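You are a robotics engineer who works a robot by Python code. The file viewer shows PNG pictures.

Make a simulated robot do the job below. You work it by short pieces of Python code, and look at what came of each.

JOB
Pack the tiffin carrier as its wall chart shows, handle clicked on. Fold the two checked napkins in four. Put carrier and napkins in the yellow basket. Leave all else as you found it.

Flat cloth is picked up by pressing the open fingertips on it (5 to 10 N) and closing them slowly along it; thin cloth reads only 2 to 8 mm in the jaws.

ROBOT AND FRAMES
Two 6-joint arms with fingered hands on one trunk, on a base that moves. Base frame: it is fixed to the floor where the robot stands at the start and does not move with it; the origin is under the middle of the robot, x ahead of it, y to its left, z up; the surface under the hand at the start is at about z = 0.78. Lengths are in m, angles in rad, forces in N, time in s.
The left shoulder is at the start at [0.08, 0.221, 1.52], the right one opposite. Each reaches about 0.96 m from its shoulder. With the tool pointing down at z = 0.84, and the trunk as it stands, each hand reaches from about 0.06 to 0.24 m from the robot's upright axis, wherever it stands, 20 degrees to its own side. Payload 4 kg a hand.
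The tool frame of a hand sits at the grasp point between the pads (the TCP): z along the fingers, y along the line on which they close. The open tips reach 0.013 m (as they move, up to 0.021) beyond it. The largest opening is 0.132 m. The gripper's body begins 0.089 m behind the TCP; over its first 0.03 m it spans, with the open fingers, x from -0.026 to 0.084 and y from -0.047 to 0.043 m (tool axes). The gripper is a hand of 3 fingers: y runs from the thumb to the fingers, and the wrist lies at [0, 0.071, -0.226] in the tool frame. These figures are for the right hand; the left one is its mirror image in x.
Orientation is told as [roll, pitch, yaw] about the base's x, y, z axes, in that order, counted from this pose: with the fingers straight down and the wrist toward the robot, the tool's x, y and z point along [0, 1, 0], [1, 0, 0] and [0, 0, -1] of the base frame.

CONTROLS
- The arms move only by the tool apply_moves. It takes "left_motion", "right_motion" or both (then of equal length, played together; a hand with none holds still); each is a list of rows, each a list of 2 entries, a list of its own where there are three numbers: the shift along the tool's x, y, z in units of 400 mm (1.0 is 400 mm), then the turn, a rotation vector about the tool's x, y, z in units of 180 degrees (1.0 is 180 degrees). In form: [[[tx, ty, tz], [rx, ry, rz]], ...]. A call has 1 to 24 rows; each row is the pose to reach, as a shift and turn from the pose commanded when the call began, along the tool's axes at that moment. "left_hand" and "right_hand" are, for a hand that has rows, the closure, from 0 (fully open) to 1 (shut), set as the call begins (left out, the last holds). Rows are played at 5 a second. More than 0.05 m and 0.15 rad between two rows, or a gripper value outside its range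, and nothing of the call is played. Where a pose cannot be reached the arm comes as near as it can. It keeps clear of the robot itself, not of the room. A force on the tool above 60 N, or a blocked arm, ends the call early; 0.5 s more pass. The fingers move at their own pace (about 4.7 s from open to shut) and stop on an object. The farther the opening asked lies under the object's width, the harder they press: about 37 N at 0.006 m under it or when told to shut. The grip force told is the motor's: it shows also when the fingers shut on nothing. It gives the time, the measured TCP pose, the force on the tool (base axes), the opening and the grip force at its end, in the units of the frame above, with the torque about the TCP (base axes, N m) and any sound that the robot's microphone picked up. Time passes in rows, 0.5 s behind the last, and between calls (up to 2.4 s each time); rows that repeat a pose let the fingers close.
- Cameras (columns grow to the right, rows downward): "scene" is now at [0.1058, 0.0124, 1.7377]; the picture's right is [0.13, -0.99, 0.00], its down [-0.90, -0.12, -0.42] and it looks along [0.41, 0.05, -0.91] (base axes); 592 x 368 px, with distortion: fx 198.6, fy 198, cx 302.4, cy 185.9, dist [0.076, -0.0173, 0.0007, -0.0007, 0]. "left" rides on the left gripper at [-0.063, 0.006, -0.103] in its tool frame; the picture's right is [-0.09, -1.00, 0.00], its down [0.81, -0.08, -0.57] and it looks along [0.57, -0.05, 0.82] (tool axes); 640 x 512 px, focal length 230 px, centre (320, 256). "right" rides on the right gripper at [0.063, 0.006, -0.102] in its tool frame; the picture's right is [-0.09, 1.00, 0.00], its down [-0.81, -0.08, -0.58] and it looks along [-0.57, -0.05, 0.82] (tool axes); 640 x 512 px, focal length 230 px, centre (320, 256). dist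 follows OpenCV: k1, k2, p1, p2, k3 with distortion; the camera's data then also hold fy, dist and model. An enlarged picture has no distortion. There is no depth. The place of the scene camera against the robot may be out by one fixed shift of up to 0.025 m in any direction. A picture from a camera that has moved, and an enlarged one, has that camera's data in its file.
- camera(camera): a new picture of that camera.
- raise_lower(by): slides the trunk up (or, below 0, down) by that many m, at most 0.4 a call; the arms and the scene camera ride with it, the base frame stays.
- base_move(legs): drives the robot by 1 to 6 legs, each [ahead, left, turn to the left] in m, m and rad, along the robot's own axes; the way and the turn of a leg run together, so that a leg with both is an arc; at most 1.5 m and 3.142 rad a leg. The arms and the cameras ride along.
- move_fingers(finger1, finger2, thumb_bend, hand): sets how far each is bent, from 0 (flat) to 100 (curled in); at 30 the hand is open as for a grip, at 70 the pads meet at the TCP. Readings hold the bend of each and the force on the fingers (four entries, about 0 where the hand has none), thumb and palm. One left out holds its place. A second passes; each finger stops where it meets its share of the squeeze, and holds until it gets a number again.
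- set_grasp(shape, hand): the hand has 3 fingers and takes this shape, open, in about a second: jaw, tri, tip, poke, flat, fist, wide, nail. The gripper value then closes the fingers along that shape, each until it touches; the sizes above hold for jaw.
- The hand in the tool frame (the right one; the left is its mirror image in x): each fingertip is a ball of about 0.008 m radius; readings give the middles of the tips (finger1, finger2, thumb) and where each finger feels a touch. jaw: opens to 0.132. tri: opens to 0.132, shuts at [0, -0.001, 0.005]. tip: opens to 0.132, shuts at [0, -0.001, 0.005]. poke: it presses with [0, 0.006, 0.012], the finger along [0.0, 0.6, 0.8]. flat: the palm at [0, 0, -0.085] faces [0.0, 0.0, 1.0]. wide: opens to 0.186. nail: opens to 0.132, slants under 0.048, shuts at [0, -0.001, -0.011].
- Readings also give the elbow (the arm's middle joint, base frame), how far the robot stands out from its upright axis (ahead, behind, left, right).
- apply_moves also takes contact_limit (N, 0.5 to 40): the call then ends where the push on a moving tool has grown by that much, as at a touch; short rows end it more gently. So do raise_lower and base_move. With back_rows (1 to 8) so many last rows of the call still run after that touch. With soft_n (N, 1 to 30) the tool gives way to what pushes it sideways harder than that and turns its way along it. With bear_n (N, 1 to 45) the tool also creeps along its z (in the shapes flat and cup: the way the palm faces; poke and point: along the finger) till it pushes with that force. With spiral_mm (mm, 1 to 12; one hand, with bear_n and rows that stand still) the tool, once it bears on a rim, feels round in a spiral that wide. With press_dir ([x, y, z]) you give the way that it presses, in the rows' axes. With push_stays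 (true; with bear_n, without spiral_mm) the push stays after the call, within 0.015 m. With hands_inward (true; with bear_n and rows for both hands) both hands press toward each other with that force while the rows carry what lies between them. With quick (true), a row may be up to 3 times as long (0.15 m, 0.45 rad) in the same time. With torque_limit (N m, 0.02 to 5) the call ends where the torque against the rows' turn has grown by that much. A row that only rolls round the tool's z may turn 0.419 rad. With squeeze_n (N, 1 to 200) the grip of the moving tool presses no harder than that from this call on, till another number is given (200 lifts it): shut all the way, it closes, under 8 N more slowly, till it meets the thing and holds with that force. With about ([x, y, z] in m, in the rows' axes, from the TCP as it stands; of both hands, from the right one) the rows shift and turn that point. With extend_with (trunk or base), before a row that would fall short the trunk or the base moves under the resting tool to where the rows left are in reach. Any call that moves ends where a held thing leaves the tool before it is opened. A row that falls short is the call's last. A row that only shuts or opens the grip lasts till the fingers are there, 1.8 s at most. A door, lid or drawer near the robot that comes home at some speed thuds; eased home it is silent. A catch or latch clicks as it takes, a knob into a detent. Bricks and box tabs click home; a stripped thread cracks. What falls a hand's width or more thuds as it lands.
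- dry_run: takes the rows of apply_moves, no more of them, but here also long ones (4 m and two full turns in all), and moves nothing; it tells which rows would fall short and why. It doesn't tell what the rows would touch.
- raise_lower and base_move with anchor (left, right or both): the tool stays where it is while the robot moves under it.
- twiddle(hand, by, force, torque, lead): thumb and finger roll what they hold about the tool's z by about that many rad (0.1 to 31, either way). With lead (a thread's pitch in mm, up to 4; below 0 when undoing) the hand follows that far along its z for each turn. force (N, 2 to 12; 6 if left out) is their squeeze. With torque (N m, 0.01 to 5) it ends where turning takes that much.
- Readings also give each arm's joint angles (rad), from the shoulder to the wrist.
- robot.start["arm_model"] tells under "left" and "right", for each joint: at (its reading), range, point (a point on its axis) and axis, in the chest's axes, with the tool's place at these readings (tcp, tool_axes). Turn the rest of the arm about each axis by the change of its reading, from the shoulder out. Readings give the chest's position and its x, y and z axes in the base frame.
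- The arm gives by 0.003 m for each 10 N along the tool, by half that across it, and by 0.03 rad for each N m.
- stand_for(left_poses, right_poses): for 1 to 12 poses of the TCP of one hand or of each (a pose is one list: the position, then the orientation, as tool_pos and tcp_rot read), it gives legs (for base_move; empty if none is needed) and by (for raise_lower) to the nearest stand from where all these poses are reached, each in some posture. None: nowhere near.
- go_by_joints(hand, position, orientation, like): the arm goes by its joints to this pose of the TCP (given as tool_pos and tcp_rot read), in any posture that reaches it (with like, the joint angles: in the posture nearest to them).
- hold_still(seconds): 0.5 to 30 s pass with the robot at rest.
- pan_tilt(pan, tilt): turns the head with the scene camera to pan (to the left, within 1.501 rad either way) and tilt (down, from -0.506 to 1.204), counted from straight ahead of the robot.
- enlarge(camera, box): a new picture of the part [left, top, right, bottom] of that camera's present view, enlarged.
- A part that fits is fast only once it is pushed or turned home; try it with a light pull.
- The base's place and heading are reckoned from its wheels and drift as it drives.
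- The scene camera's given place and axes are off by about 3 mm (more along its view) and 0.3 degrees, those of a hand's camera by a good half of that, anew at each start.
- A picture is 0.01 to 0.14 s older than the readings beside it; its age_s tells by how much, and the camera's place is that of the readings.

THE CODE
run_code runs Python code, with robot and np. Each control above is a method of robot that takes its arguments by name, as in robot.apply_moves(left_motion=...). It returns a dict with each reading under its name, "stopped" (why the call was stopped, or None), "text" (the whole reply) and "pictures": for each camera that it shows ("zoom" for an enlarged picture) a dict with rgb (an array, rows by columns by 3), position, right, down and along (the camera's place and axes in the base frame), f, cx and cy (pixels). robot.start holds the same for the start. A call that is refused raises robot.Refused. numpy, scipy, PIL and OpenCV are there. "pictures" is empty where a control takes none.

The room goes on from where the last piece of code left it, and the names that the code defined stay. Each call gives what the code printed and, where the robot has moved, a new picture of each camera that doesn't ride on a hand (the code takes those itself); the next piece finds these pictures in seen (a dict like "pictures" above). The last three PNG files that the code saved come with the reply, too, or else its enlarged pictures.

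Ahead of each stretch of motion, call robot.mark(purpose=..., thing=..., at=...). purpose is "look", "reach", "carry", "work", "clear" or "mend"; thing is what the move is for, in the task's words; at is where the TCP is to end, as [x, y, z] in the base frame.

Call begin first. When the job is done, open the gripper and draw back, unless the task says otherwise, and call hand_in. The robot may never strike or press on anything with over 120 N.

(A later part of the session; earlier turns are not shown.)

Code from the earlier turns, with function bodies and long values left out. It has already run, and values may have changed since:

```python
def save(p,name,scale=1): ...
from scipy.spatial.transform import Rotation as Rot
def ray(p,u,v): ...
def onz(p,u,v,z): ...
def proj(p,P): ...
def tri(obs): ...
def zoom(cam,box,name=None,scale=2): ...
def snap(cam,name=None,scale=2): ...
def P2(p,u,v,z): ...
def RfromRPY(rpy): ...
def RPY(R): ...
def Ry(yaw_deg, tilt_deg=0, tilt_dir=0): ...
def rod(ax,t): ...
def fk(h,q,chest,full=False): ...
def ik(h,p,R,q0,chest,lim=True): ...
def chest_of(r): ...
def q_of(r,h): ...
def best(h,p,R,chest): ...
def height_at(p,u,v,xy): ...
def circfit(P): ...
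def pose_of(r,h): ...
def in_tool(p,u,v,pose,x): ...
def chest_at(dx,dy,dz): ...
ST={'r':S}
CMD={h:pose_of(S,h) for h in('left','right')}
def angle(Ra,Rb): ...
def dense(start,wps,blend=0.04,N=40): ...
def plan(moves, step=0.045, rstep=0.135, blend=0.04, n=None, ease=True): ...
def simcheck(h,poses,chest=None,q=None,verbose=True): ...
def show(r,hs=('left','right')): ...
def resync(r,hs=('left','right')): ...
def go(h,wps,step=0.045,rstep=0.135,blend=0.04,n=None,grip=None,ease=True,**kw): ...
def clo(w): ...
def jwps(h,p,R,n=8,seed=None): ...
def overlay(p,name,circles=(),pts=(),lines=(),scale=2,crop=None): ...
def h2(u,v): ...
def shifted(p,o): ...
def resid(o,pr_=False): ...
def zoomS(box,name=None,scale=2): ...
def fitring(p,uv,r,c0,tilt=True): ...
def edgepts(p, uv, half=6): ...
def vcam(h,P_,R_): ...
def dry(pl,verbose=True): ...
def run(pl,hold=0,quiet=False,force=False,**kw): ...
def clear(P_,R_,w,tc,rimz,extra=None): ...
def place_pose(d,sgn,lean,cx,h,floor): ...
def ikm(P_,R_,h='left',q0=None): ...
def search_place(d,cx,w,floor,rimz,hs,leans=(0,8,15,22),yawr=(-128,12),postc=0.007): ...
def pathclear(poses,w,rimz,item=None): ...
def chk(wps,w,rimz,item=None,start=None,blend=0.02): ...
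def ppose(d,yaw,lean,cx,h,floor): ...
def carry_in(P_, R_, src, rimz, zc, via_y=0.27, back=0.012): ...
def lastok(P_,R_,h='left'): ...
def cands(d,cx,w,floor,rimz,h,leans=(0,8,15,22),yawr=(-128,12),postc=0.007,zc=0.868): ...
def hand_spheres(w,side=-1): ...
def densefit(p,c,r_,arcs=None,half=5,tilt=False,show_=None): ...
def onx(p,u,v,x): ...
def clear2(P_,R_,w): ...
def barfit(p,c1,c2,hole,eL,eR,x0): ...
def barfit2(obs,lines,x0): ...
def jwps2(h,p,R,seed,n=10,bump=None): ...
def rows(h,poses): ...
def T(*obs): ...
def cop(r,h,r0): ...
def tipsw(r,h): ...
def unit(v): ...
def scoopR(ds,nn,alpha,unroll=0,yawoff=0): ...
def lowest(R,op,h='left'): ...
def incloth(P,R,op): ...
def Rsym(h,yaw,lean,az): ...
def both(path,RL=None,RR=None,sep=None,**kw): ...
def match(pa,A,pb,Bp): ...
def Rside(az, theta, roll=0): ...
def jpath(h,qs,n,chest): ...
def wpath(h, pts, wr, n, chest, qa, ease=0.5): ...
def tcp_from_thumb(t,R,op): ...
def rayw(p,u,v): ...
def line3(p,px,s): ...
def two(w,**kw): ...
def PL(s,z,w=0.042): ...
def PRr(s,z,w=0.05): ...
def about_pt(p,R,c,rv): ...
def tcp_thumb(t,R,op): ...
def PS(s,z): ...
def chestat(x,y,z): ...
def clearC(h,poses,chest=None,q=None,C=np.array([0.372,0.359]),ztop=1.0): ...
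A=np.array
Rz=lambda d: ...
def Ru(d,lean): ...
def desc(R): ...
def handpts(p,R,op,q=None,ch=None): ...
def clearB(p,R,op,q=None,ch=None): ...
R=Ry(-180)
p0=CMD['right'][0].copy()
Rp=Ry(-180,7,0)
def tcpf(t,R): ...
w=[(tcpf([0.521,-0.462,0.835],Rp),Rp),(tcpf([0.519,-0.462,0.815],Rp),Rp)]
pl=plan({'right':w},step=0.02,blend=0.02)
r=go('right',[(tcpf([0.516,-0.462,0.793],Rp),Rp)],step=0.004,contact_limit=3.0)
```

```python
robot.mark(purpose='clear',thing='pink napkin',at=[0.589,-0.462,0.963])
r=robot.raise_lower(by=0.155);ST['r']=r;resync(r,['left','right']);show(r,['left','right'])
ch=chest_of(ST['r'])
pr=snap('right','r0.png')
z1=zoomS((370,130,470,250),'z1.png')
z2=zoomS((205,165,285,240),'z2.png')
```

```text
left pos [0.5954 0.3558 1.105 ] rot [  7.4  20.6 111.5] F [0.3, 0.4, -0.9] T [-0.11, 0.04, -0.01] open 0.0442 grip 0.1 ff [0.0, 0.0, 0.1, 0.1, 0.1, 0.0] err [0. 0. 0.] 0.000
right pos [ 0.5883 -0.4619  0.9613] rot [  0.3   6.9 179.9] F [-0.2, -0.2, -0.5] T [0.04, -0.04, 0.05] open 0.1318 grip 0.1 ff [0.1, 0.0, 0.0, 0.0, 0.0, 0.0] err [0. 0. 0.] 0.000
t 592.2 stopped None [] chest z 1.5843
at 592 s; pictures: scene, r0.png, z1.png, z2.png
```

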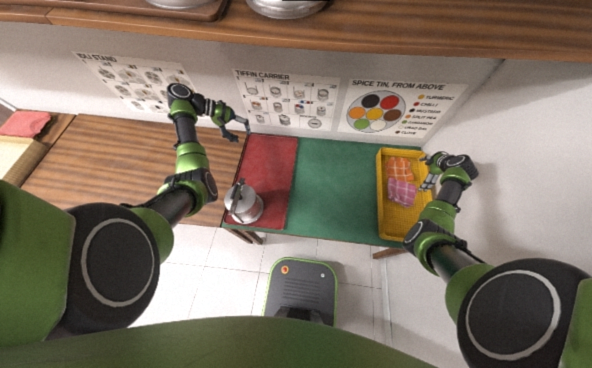

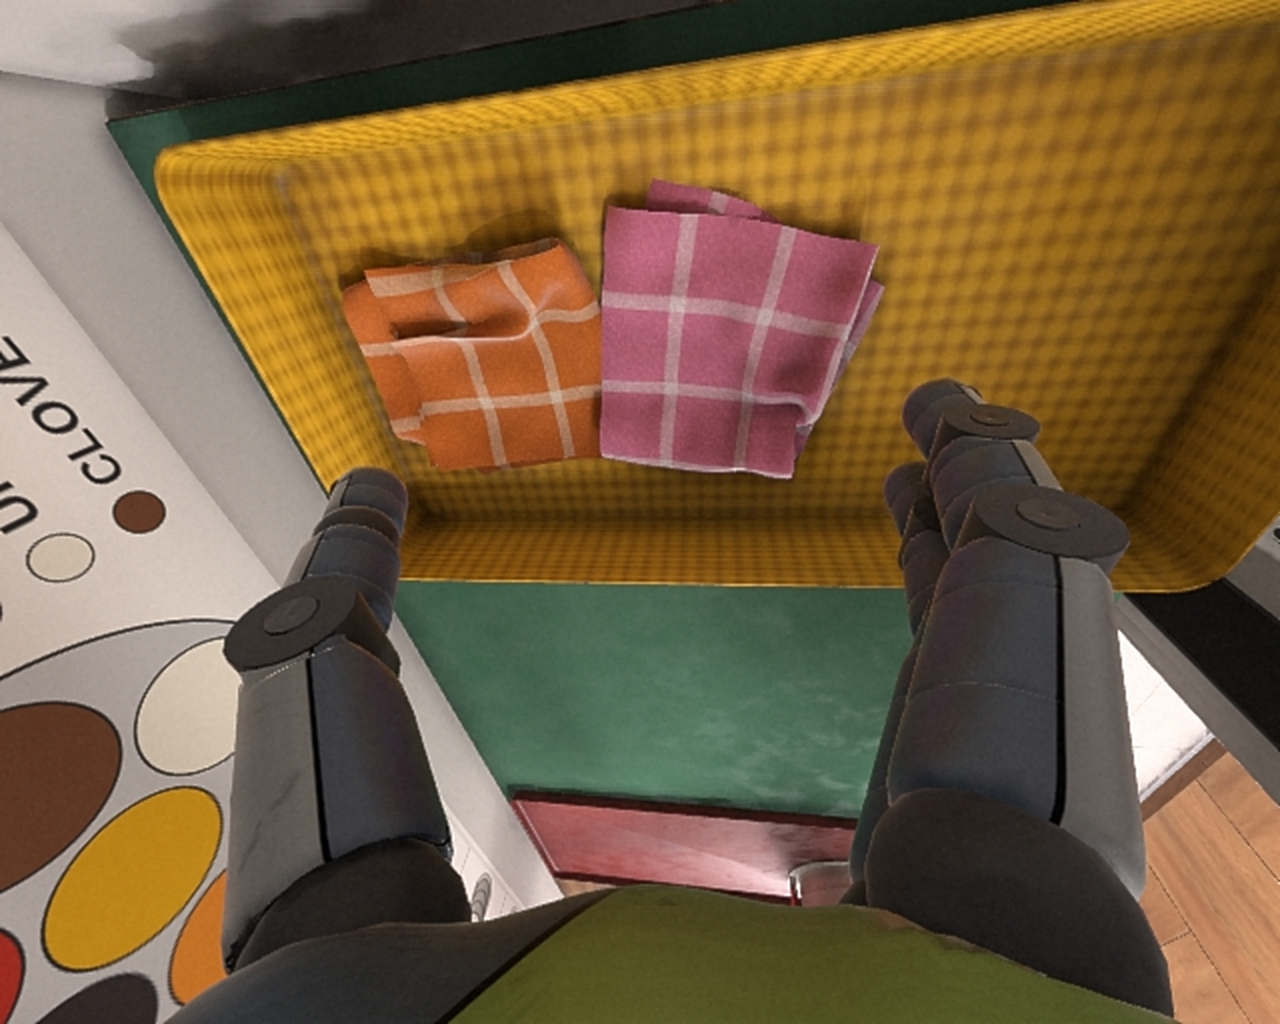

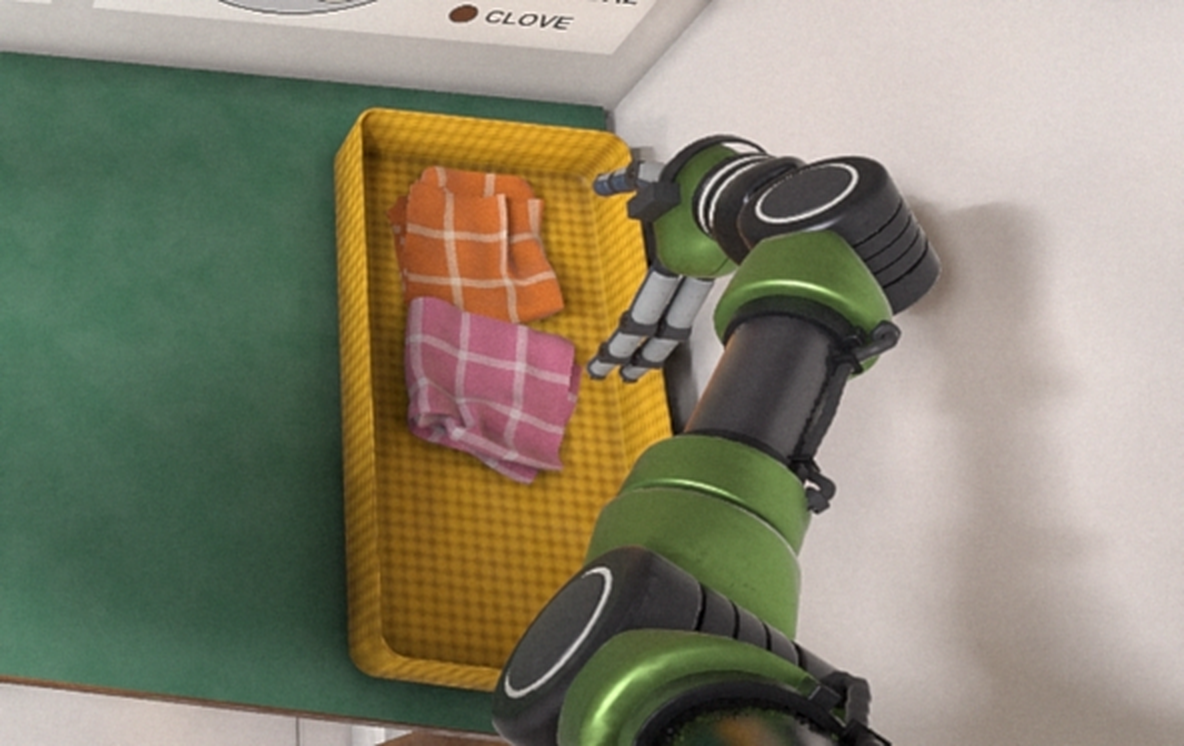

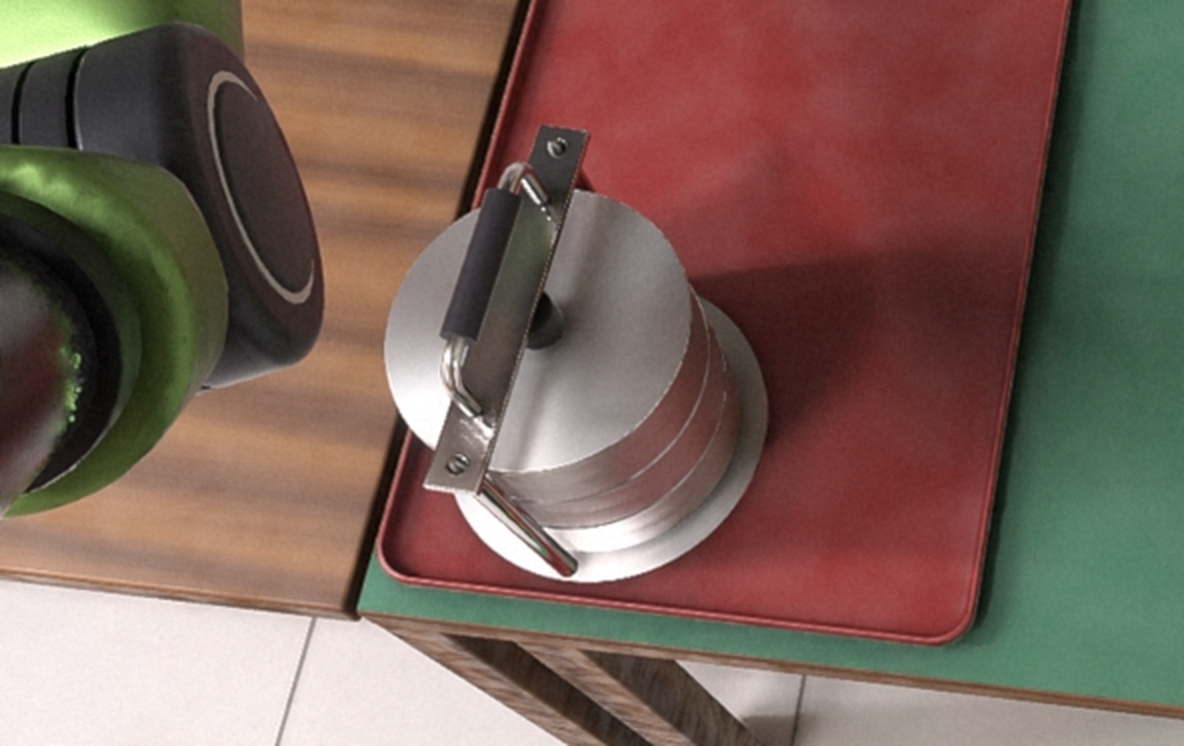

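```python
for n,u,v,z in [('postF',557,147,0.961),('postN',458,463,0.961),('sleeveF',502,192,0.994),('sleeveN',459,335,0.994)]:
    print(n,P2(z2,u,v,z).round(4))
for n,u,v,z in [('rim near',420,658,0.852),('rim near',490,666,0.852),('foot near',420,682,0.781),('foot near',490,690,0.781),('rim left',381,630,0.852),('rim left',374,450,0.852),('foot left',348,630,0.781),('pink low corner',528,484,0.787),('pink top corner',562,470,0.797),('pink mid',470,453,0.787),('pink ctr',418,436,0.787)]:
    print(n,P2(z1,u,v,z).round(4))
for n,u,v,z in [('floor near',1130,495,0.785),('floor near',1200,375,0.785),('floor near',1270,255,0.785),('floor right',1200,45,0.785),('floor right',900,95,0.785),('rim right',1100,3,0.852),('rim right',900,35,0.852),('rim left',900,588,0.852),('rim left',1170,592,0.852),('rim near',1275,515,0.852),('floor left',870,515,0.785),('pink low',884,287,0.788),('pink top',878,246,0.797)]:
    print('R',n,P2(pr,u,v,z).round(4))
print('top corner',T((pr,878,246),(z1,562,470)),'low',T((pr,884,287),(z1,528,484)))
print(q_of(ST['r'],'left').round(2),q_of(ST['r'],'right').round(2))
```

```text
postF [0.4515 0.3595 0.961 ]
postN [0.2961 0.363  0.961 ]
sleeveF [0.4117 0.3648 0.994 ]
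sleeveN [0.3431 0.365  0.994 ]
rim near [ 0.3075 -0.3486  0.852 ]
rim near [ 0.3083 -0.3996  0.852 ]
foot near [ 0.3059 -0.3761  0.781 ]
foot near [ 0.3067 -0.4306  0.781 ]
rim left [ 0.3248 -0.3206  0.852 ]
rim left [ 0.4691 -0.3205  0.852 ]
foot left [ 0.34   -0.3206  0.781 ]
pink low corner [ 0.4823 -0.4721  0.787 ]
pink top corner [ 0.4945 -0.4964  0.797 ]
pink mid [ 0.5041 -0.4255  0.787 ]
pink ctr [ 0.514  -0.3824  0.787 ]
R floor near [ 0.3081 -0.3398  0.785 ]
R floor near [ 0.3094 -0.4166  0.785 ]
R floor near [ 0.3104 -0.4734  0.785 ]
R floor right [ 0.3782 -0.5517  0.785 ]
R floor right [ 0.4875 -0.5487  0.785 ]
R rim right [ 0.4558 -0.5575  0.852 ]
R rim right [ 0.5104 -0.5572  0.852 ]
R rim left [ 0.4605 -0.3207  0.852 ]
R rim left [ 0.3242 -0.3208  0.852 ]
R rim near [ 0.3059 -0.3718  0.852 ]
R floor left [ 0.46   -0.3257  0.785 ]
R pink low [ 0.4802 -0.4729  0.788 ]
R pink top [ 0.4894 -0.493   0.797 ]
top corner (array([ 0.4916, -0.4935,  0.8032]), [0.0004, 0.0004]) low (array([ 0.481 , -0.4722,  0.7883]), [0.001, 0.001])
[ 0.46  0.57  1.12  1.08 -1.79  1.72] [ 0.54  0.4   1.06  0.55 -0.79  2.35]
at 592 s; pictures: none, as the robot has not moved
```

```python
def segs(h,p,R,q):
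    pts=fk(h,q,ch,True)[2]
    c=[pts[1],pts[2],pts[3],pts[4],pts[5],p-R[:,2]*0.09,p]
    return np.array([a+(b-a)*t for a,b in zip(c[:-1],c[1:]) for t in np.linspace(0,1,8)])
def armdist(pl):
    qs={h:q_of(ST['r'],h) for h in pl};best=[]
    for i in range(len(pl['left'])):
        S={}
        for h in pl:
            p,R=pl[h][i];qs[h],e,m=ik(h,p,R,qs[h],ch);S[h]=segs(h,p,R,qs[h])
        best.append(np.linalg.norm(S['left'][:,None]-S['right'][None],axis=2).min())
    return np.round(best,2)
C=A([0.375,0.363])
Rg=Ry(-90+(-0.8))
for Lp,LR in [(A([0.43,0.66,1.08]),Ry(110,10,-90)),(A([0.45,0.62,1.08]),Ry(120,0,0)),(A([0.43,0.66,1.08]),Ry(130,15,-70))]:
    pl=plan({'left':[(Lp,LR)],'right':[(A([0.50,-0.25,1.04]),Ry(-160)),(A([0.42,0.20,1.09]),Ry(-100)),(A([C[0],C[1],1.08]),Rg),(A([C[0],C[1],1.04]),Rg)]},blend=0.06)
    for h in pl: simcheck(h,pl[h])
    print(armdist(pl),clearC('left',pl['left']))
qg,_,_=simcheck('right',pl['right'],verbose=False)
for yaw in (-90,-110,-135,-160,-180):
    Rr=Ry(yaw);q=qg
    path=[(A([C[0],C[1],0.985]),Rg),(A([C[0],C[1],1.085]),Rg),(A([0.46,0,1.085]),Ry((-90+yaw)/2)),(A([0.402,-0.42,1.085]),Rr),(A([0.402,-0.42,0.98]),Rr)]
    D=dense(path[0],path[1:],0.05)
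    D=D[::max(1,len(D)//60)]+[D[-1]]
    print(yaw,end=' ');q,e,m=simcheck('right',D,ch,qg)
    pts=fk('right',q,ch,True)[2];print('   ',pts.round(3).tolist(),clearB(path[-1][0],Rr,0.05,q,ch))
```

```text
left rows 21 err 0.0121 margin 0.00 jump 0.05 q [ 0.96  0.79  0.72  0.72 -2.01  1.13] worst [0.49 0.55 1.09] [ 0.79  0.63  1.01  0.9  -2.01  1.41]
right rows 21 err 0.0001 margin 0.41 jump 0.19 q [-0.98  0.61  0.97  0.43 -1.01  2.44] worst [ 0.46 -0.02  1.07] [-0.32  0.04  1.87  0.36 -1.32  2.59]
[0.44 0.44 0.44 0.44 0.44 0.44 0.44 0.44 0.44 0.44 0.44 0.44 0.43 0.4
 0.37 0.34 0.31 0.28 0.25 0.24 0.26] 0.218
left rows 21 err 0.0001 margin 0.08 jump 0.02 q [ 0.87  0.55  1.19  0.7  -1.92  1.42] worst [0.47 0.58 1.08] [ 0.8   0.53  1.22  0.77 -1.93  1.49]
right rows 21 err 0.0001 margin 0.41 jump 0.19 q [-0.98  0.61  0.97  0.43 -1.01  2.44] worst [ 0.46 -0.02  1.07] [-0.32  0.04  1.87  0.36 -1.32  2.59]
[0.44 0.44 0.44 0.44 0.44 0.44 0.44 0.44 0.44 0.44 0.44 0.44 0.41 0.37
 0.34 0.31 0.28 0.24 0.21 0.19 0.2 ] 0.216
left rows 21 err 0.0002 margin 0.10 jump 0.04 q [ 1.02  0.7   0.86  0.91 -1.88  1.43] worst [0.47 0.58 1.09] [ 0.88  0.6   1.05  0.97 -1.91  1.55]
right rows 21 err 0.0001 margin 0.41 jump 0.19 q [-0.98  0.61  0.97  0.43 -1.01  2.44] worst [ 0.46 -0.02  1.07] [-0.32  0.04  1.87  0.36 -1.32  2.59]
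[0.44 0.44 0.44 0.44 0.44 0.44 0.44 0.44 0.44 0.44 0.44 0.44 0.44 0.4
 0.37 0.34 0.31 0.28 0.26 0.25 0.26] 0.217
-90 right rows 82 err 0.0944 margin 0.00 jump 0.25 q [ 0.69  0.22  1.4   0.59 -2.01  1.04] worst [ 0.43 -0.21  1.08] [ 0.21  0.07  1.9   0.76 -2.01  1.68]
    [[0.045, -0.197, 1.688], [0.045, -0.197, 1.584], [0.137, -0.272, 1.226], [0.223, -0.343, 1.194], [0.402, -0.491, 1.206], [0.404, -0.446, 1.151]] (0.0373, 18)
-110 right rows 82 err 0.0188 margin 0.00 jump 0.25 q [ 0.72  0.16  1.48  0.67 -1.86  1.33] worst [ 0.41 -0.34  1.08] [ 0.54  0.09  1.87  0.76 -2.01  1.67]
    [[0.045, -0.197, 1.688], [0.045, -0.197, 1.584], [0.119, -0.26, 1.22], [0.203, -0.334, 1.19], [0.378, -0.486, 1.206], [0.393, -0.444, 1.152]] (0.0416, 18)
-135 right rows 82 err 0.0001 margin 0.20 jump 0.25 q [ 0.73  0.08  1.58  0.7  -1.6   1.67] worst [ 0.41 -0.38  1.08] [ 0.64  0.06  1.91  0.72 -1.81  1.91]
    [[0.045, -0.197, 1.688], [0.045, -0.197, 1.584], [0.095, -0.241, 1.213], [0.179, -0.316, 1.185], [0.352, -0.47, 1.206], [0.384, -0.438, 1.152]] (0.0581, 18)
-160 right rows 82 err 0.0001 margin 0.38 jump 0.25 q [ 0.71 -0.    1.67  0.61 -1.33  2.04] worst [0.43 0.15 1.08] [-0.66  0.21  1.72  0.35 -1.32  2.62]
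    [[0.045, -0.197, 1.688], [0.045, -0.197, 1.584], [0.074, -0.221, 1.209], [0.16, -0.294, 1.182], [0.335, -0.444, 1.206], [0.378, -0.429, 1.152]] (0.0802, 16)
-180 right rows 82 err 0.0001 margin 0.24 jump 0.25 q [ 0.66 -0.05  1.73  0.45 -1.13  2.4 ] worst [ 0.46 -0.    1.08] [-0.39  0.06  1.91  0.26 -1.32  2.76]
    [[0.045, -0.197, 1.688], [0.045, -0.197, 1.584], [0.06, -0.208, 1.208], [0.149, -0.277, 1.181], [0.331, -0.42, 1.206], [0.376, -0.42, 1.152]] (0.078, 16)
at 592 s; pictures: none, as the robot has not moved
```

```python
robot.mark(purpose='reach',thing="tiffin carrier's handle",at=[0.376,0.363,0.986])
pl=plan({'left':[(A([0.43,0.66,1.08]),Ry(130,15,-70))],'right':[(A([0.50,-0.25,1.04]),Ry(-160)),(A([0.42,0.20,1.085]),Ry(-100)),(A([C[0],C[1],1.075]),Rg),(A([C[0],C[1],1.035]),Rg)]},blend=0.06,step=0.042,n=23)
print(len(pl['right']),armdist(pl).min())
r=run(pl,right_hand=float(clo(0.05)),squeeze_n=40)
pr=snap('right','r0.png')
z2=zoomS((205,165,285,240),'z2.png')
```

```text
23 0.25
left pos [0.4295 0.6598 1.0808] rot [  5.2  14.2 130.6] F [-0.2, 0.9, -1.1] T [-0.19, -0.06, -0.01] open 0.0442 grip 0.0 ff [0.0, 0.0, 0.0, 0.0, 0.0, 0.0] err [-0.0005 -0.0002  0.0008] 0.002
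right pos [0.3717 0.3629 1.0363] rot [  0.2   0.1 -90.6] F [-0.5, -0.2, 0.0] T [0.02, -0.06, 0.02] open 0.0502 grip 0.0 ff [0.0, 0.0, 0.0, 0.1, 0.0, 0.0] err [-0.0033 -0.0001  0.0013] 0.006
t 598.3 stopped None ["left joints allow a turn about the tool's z of: [0.175, -1.571]", "right joints allow a turn about the tool's z of: [0.349, -1.047]"] chest z 1.5843
at 598 s; pictures: scene, r0.png, z2.png
```

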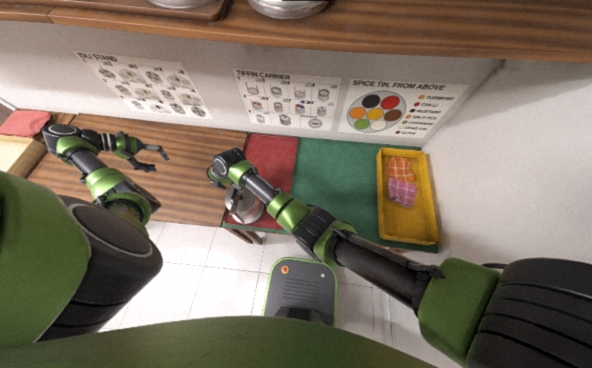

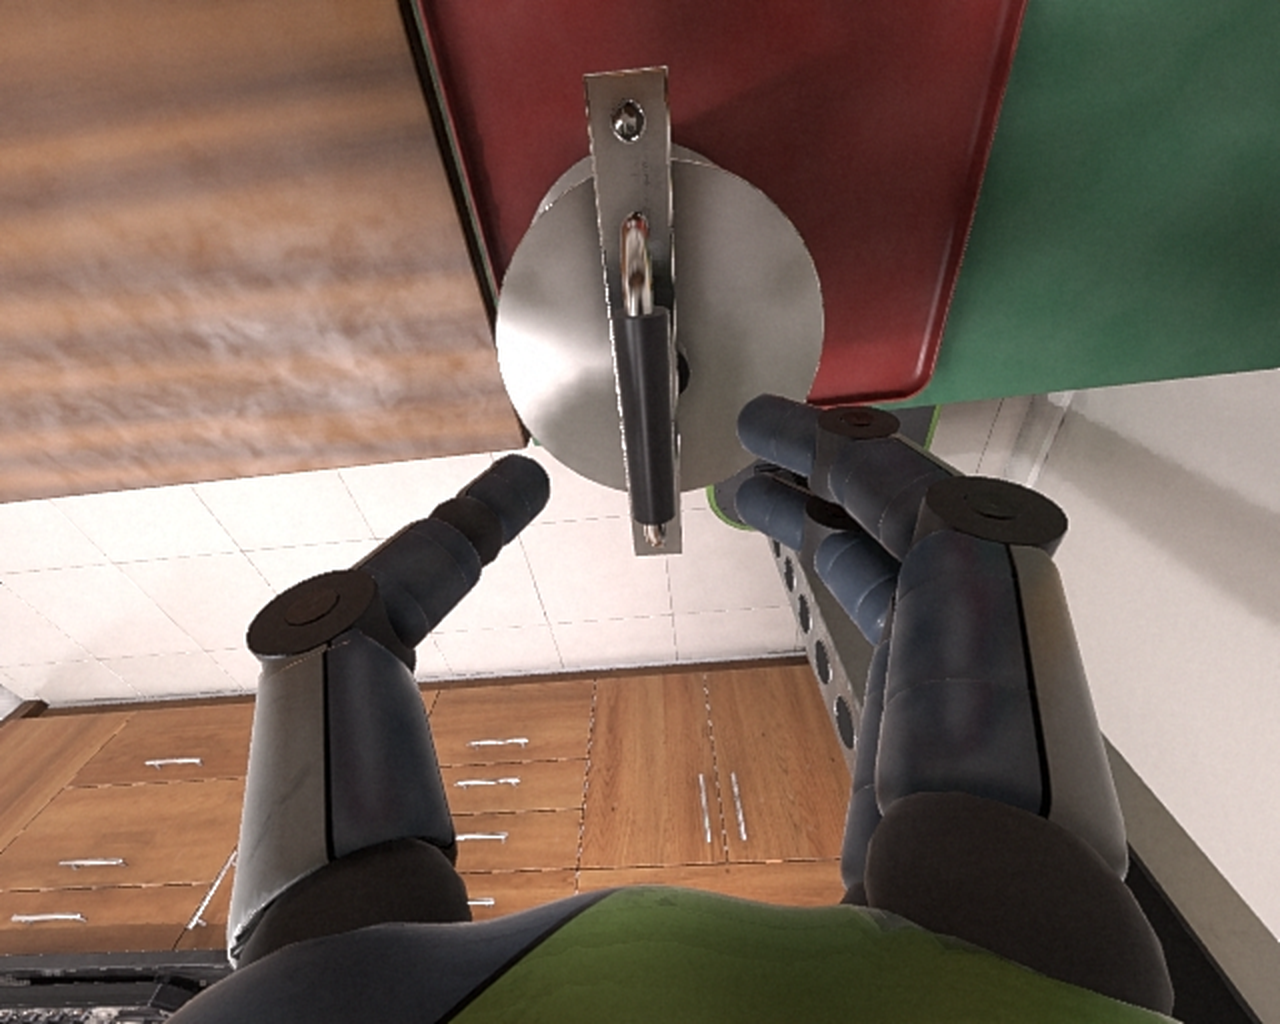

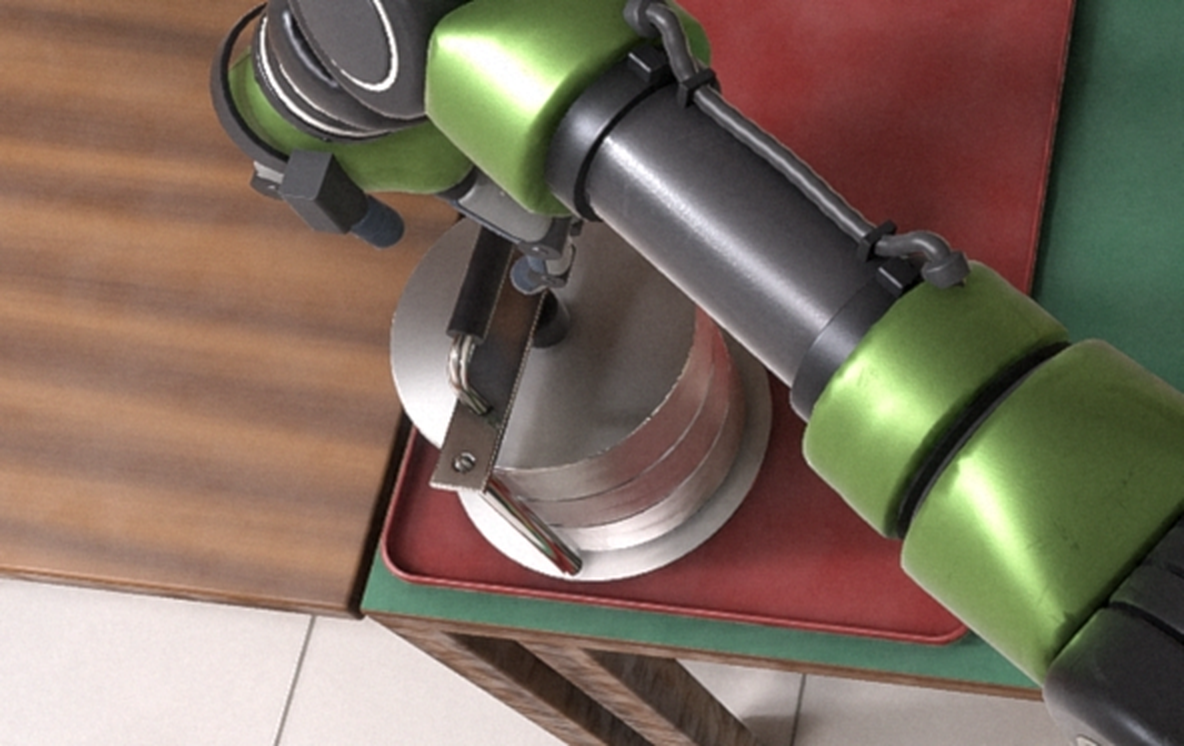

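```python
for n,u,v,z in [('postF',628,120,0.961),('barF',625,72,0.958),('barN',658,553,0.958),('sleeveF',639,314,0.9995),('sleeveN',654,521,0.9995),('loopF',636,225,0.958)]:
    print(n,P2(pr,u,v,z).round(4))
print(T((pr,634,554),(z2,430,487)),T((pr,682,552),(z2,481,492)),T((pr,654,521),(z2,463,331)))
print(CMD['right'][0],pr['position'])
```

```text
postF [0.4515 0.3582 0.961 ]
barF [0.4624 0.3578 0.958 ]
barN [0.2812 0.3627 0.958 ]
sleeveF [0.4054 0.3596 0.9995]
sleeveN [0.332  0.3615 0.9995]
loopF [0.4247 0.3587 0.958 ]
(array([0.2832, 0.3749, 0.9597]), [0.0001, 0.0001]) (array([0.2836, 0.3511, 0.9618]), [0.0006, 0.0006]) (array([0.3389, 0.3607, 1.0086]), [0.0004, 0.0004])
[0.375 0.363 1.035] [0.4343 0.3562 1.1398]
at 598 s; pictures: none, as the robot has not moved
```

```python
Rg=Ry(-91.5)
G=A([0.3735,0.3605,0.990])
r=go('right',[(G+A([0,0,0.02]),Rg),(G,Rg)],step=0.012,blend=0.01,quiet=True)
r0=r;show(r,['right'])
r=run({'right':[(G,Rg)]*4},right_hand=1.0,squeeze_n=40)
print(tipsw(r,'right'),r['right_bend'])
pr=snap('right','r0.png')
z2=zoomS((205,165,285,240),'z2.png')
```

```text
right pos [0.3706 0.3603 0.9917] rot [  0.1   0.  -91. ] F [-0.2, -0.2, 0.2] T [0.01, -0.01, 0.04] open 0.0502 grip 0.1 ff [0.1, 0.1, 0.0, 0.1, 0.1, 0.1] err [-0.0029 -0.0002  0.0017] 0.009
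t 599.7 stopped None ["right joints allow a turn about the tool's z of: [0.349, -0.698]"] chest z 1.5843
right pos [0.3707 0.3596 0.9879] rot [  0.   -0.1 -91.1] F [-0.6, 0.2, -5.0] T [0.0, -0.1, 0.0] open 0.0008 grip 37.4 ff [0.1, 0.0, 0.1, 0.0, 24.3, 0.0] err [-0.0028 -0.0009 -0.0021] 0.007
t 602.6 stopped None ["right joints allow a turn about the tool's z of: [0.349, -0.698]"] chest z 1.5842
[array([0.3825, 0.359 , 0.9856]), array([0.3584, 0.3598, 0.9858]), array([0.3713, 0.3626, 0.9891])] [74.0, 74.0, 79.0]
at 603 s; pictures: scene, r0.png, z2.png
```

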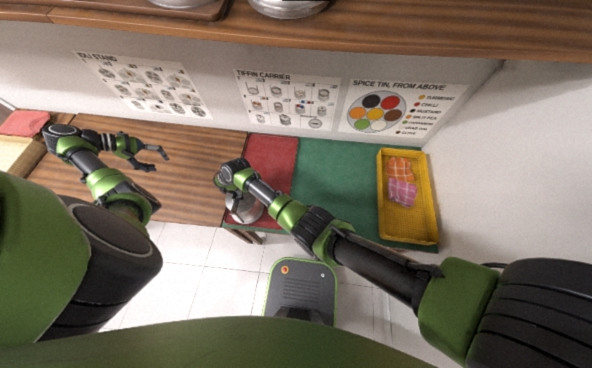

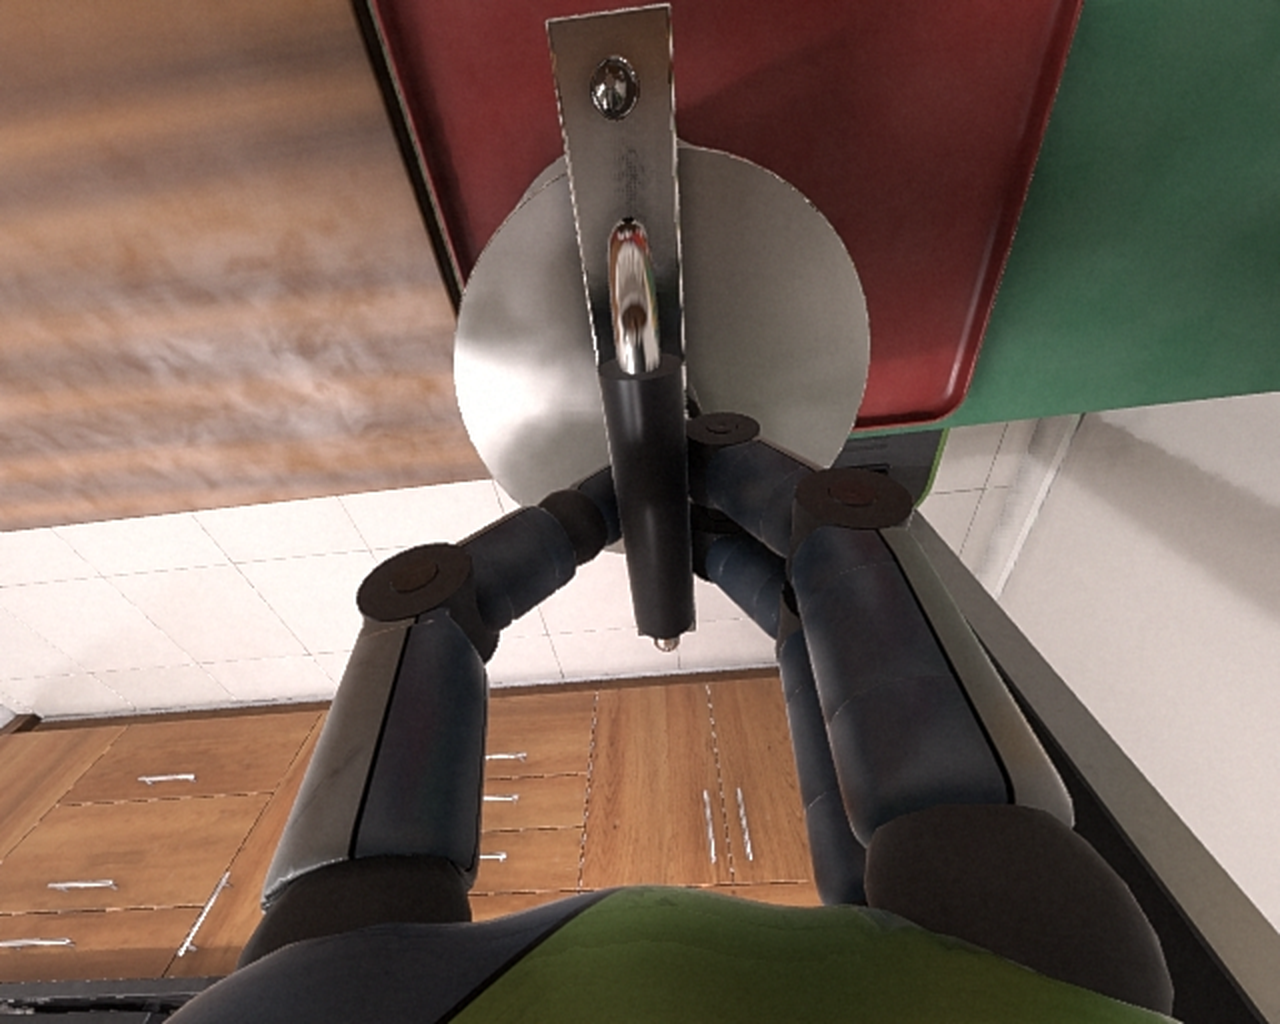

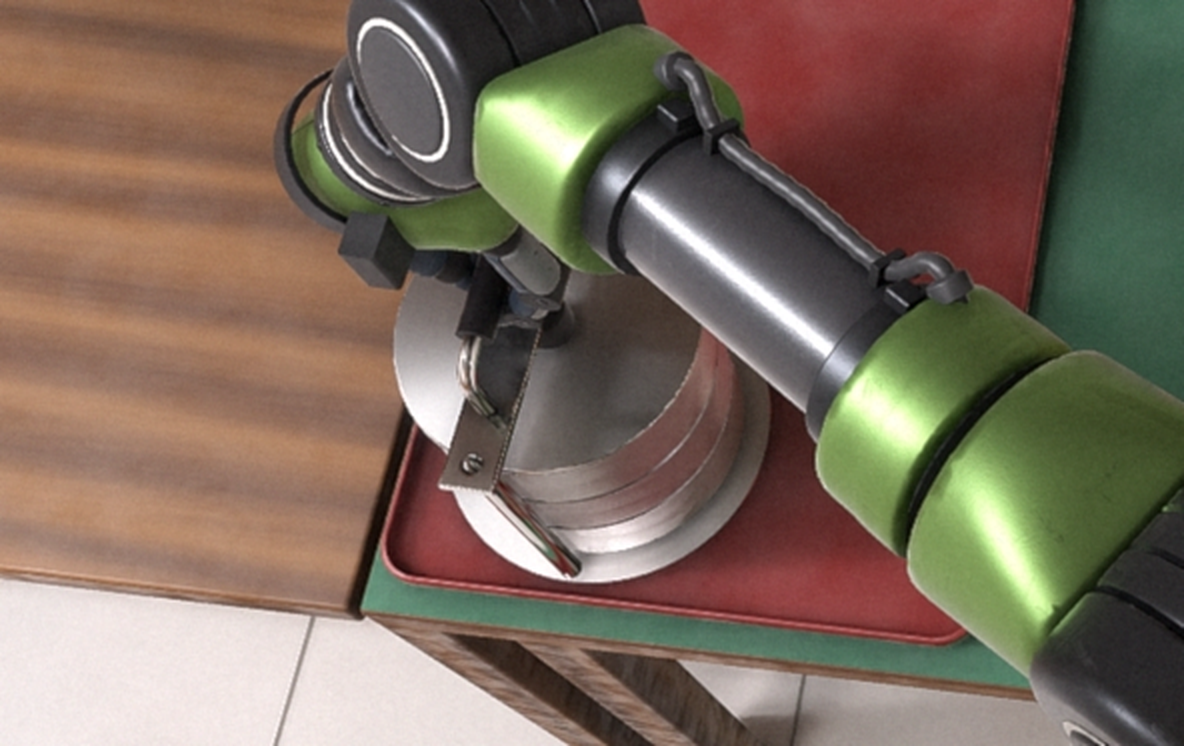

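```python
robot.mark(purpose='carry',thing='tiffin carrier, to the yellow basket',at=[0.402,-0.42,0.985])
r=go('right',[(G+A([0,0,0.028]),Rg)],step=0.005)
print(tipsw(r,'right'),r['right_bend'])
pr=snap('right','r0.png')
z2=zoomS((205,165,285,240),'z2.png')
pl_=zoom('left',(380,300,640,508),'l0.png')
```

```text
right pos [0.3704 0.3601 1.0195] rot [  0.1   0.  -91. ] F [-0.2, 0.2, -11.4] T [0.0, 0.02, 0.0] open 0.0008 grip 36.9 ff [0.0, 0.0, 0.0, 0.0, 24.7, 0.0] err [-0.0031 -0.0004  0.0015] 0.009
t 604.5 stopped None ["right joints allow a turn about the tool's z of: [0.349, -0.873]"] chest z 1.5842
[array([0.3822, 0.3595, 1.0172]), array([0.3581, 0.3603, 1.0174]), array([0.3709, 0.3631, 1.0207])] [74.0, 74.0, 79.0]
at 605 s; pictures: scene, r0.png, z2.png, l0.png
```

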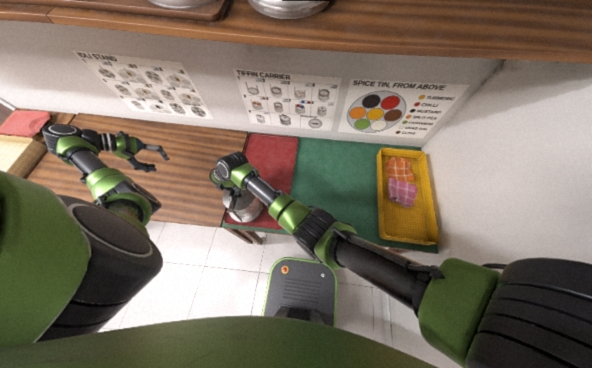

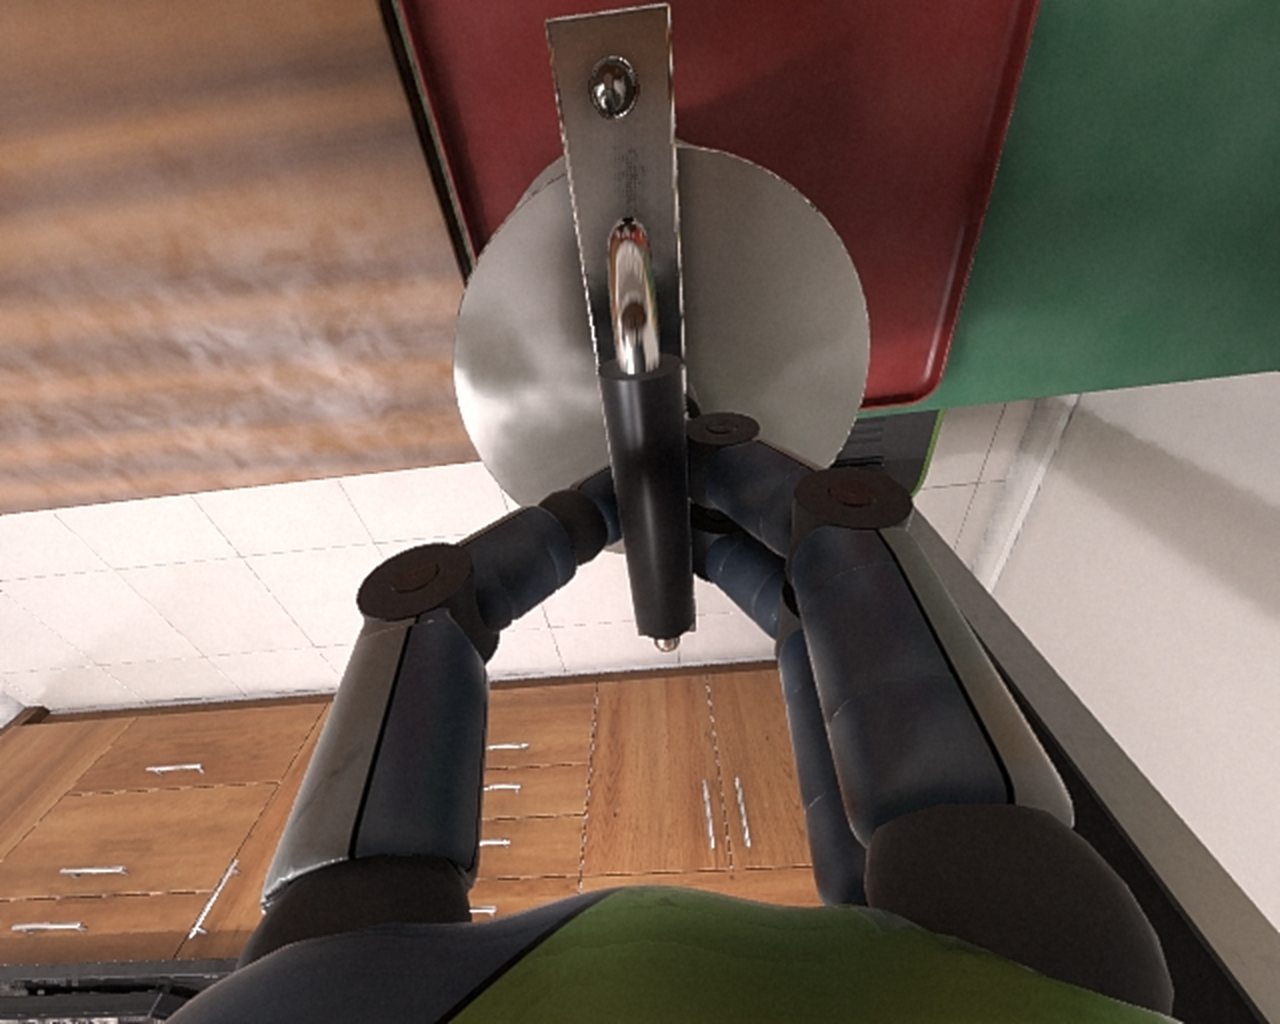

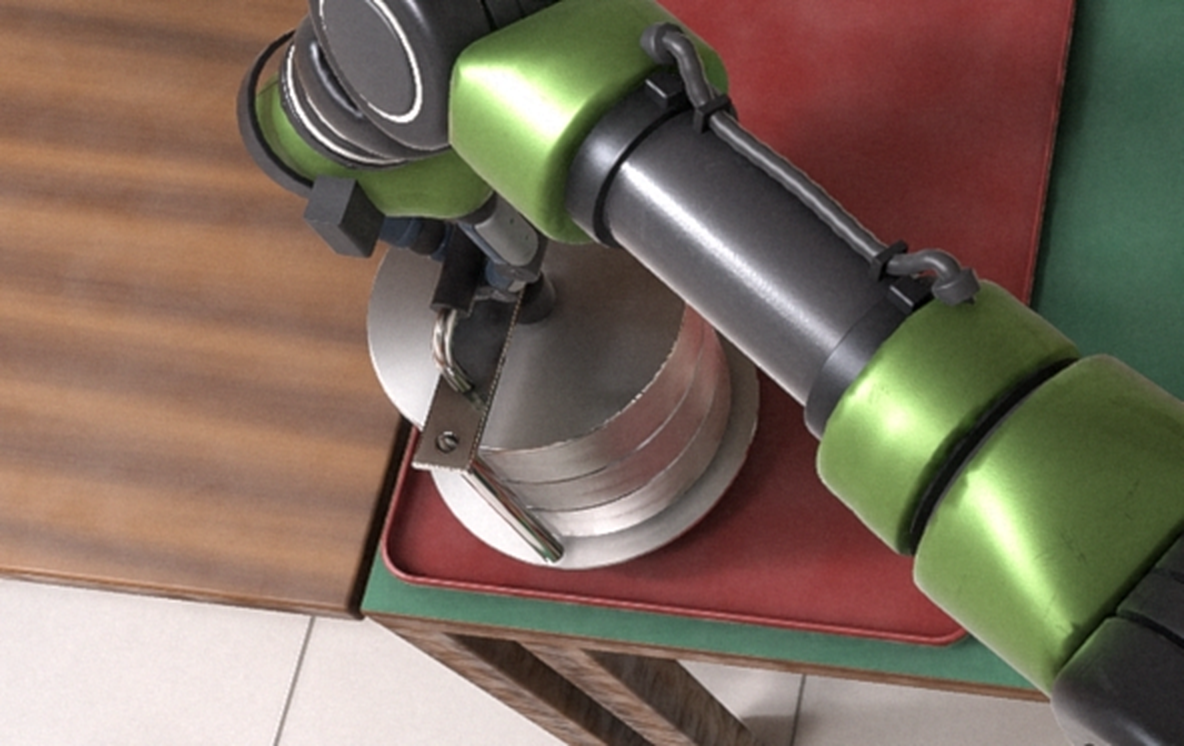

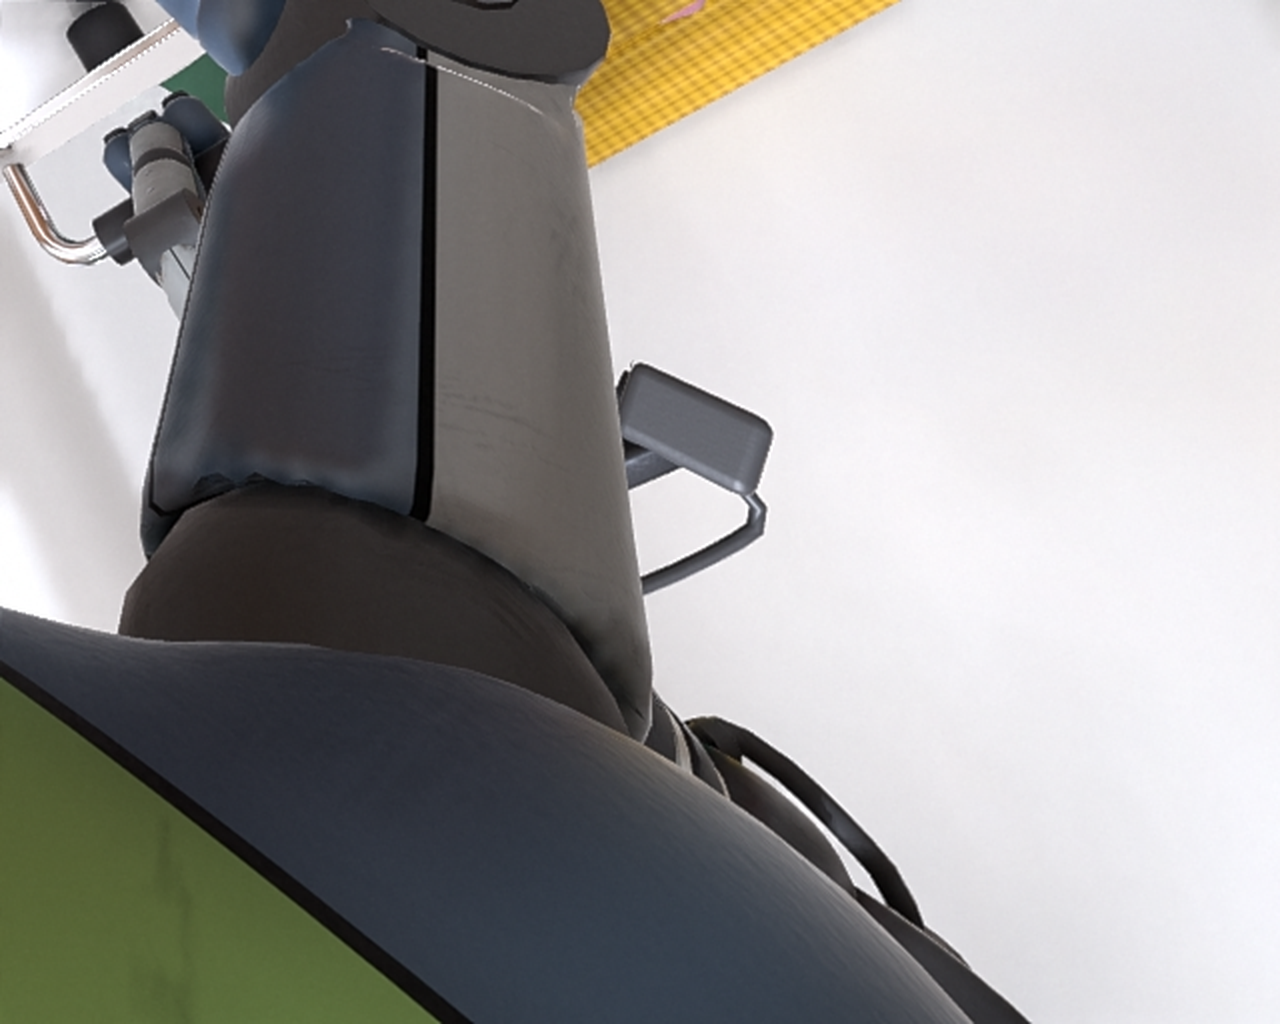

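```python
Rb=Ry(-160)
D=dense(CMD['right'],[(A([0.40,0.27,1.062]),Ry(-98)),(A([0.45,0.0,1.087]),Ry(-124)),(A([0.425,-0.25,1.088]),Ry(-148)),(A([0.403,-0.42,1.085]),Rb)],0.09)
s=np.r_[0,np.cumsum([np.linalg.norm(b[0]-a[0]) for a,b in zip(D[:-1],D[1:])])]
w=np.minimum(1,np.minimum((np.arange(24)+0.7)/6.5,(23-np.arange(24)+0.4)/7.0));w=np.sin(w*np.pi/2)**1.5
fr=np.cumsum(w)/w.sum();out=[]
for x in np.interp(fr*s[-1],s,np.arange(len(D))):
    i=min(int(x),len(D)-2);t=x-i
    out.append((D[i][0]*(1-t)+D[i+1][0]*t,D[i][1]@Rot.from_rotvec(Rot.from_matrix(D[i][1].T@D[i+1][1]).as_rotvec()*t).as_matrix()))
out[-1]=D[-1]
st=np.linalg.norm(np.diff([CMD['right'][0]]+[o[0] for o in out],axis=0),axis=1);print(s[-1],st.round(3))
q,e,m=simcheck('right',out)
assert st.max()<0.0495 and e<0.001
r=run({'right':out})
pr=snap('right','r0.png')
z1=zoomS((360,150,470,260),'z1.png')
```

```text
0.7997200972569396 [0.003 0.011 0.021 0.03  0.038 0.043 0.044 0.044 0.044 0.044 0.044 0.044
 0.044 0.044 0.044 0.044 0.044 0.044 0.04  0.034 0.025 0.016 0.008 0.001]
right rows 24 err 0.0002 margin 0.41 jump 0.14 q [ 0.71  0.05  1.92  0.6  -1.58  2.21] worst [0.43 0.1  1.08] [-0.56  0.14  1.79  0.37 -1.34  2.59]
right pos [ 0.4027 -0.42    1.0855] rot [   0.1    0.  -159.8] F [-0.4, 0.4, -10.9] T [-0.05, -0.07, -0.02] open 0.0005 grip 37.1 ff [0.1, 0.0, 0.1, 0.0, 24.9, 0.0] err [-0.0003  0.      0.0005] 0.004
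t 610.8 stopped None ["right joints allow a turn about the tool's z of: [0.698, -0.698]"] chest z 1.5843
at 611 s; pictures: scene, r0.png, z1.png
```

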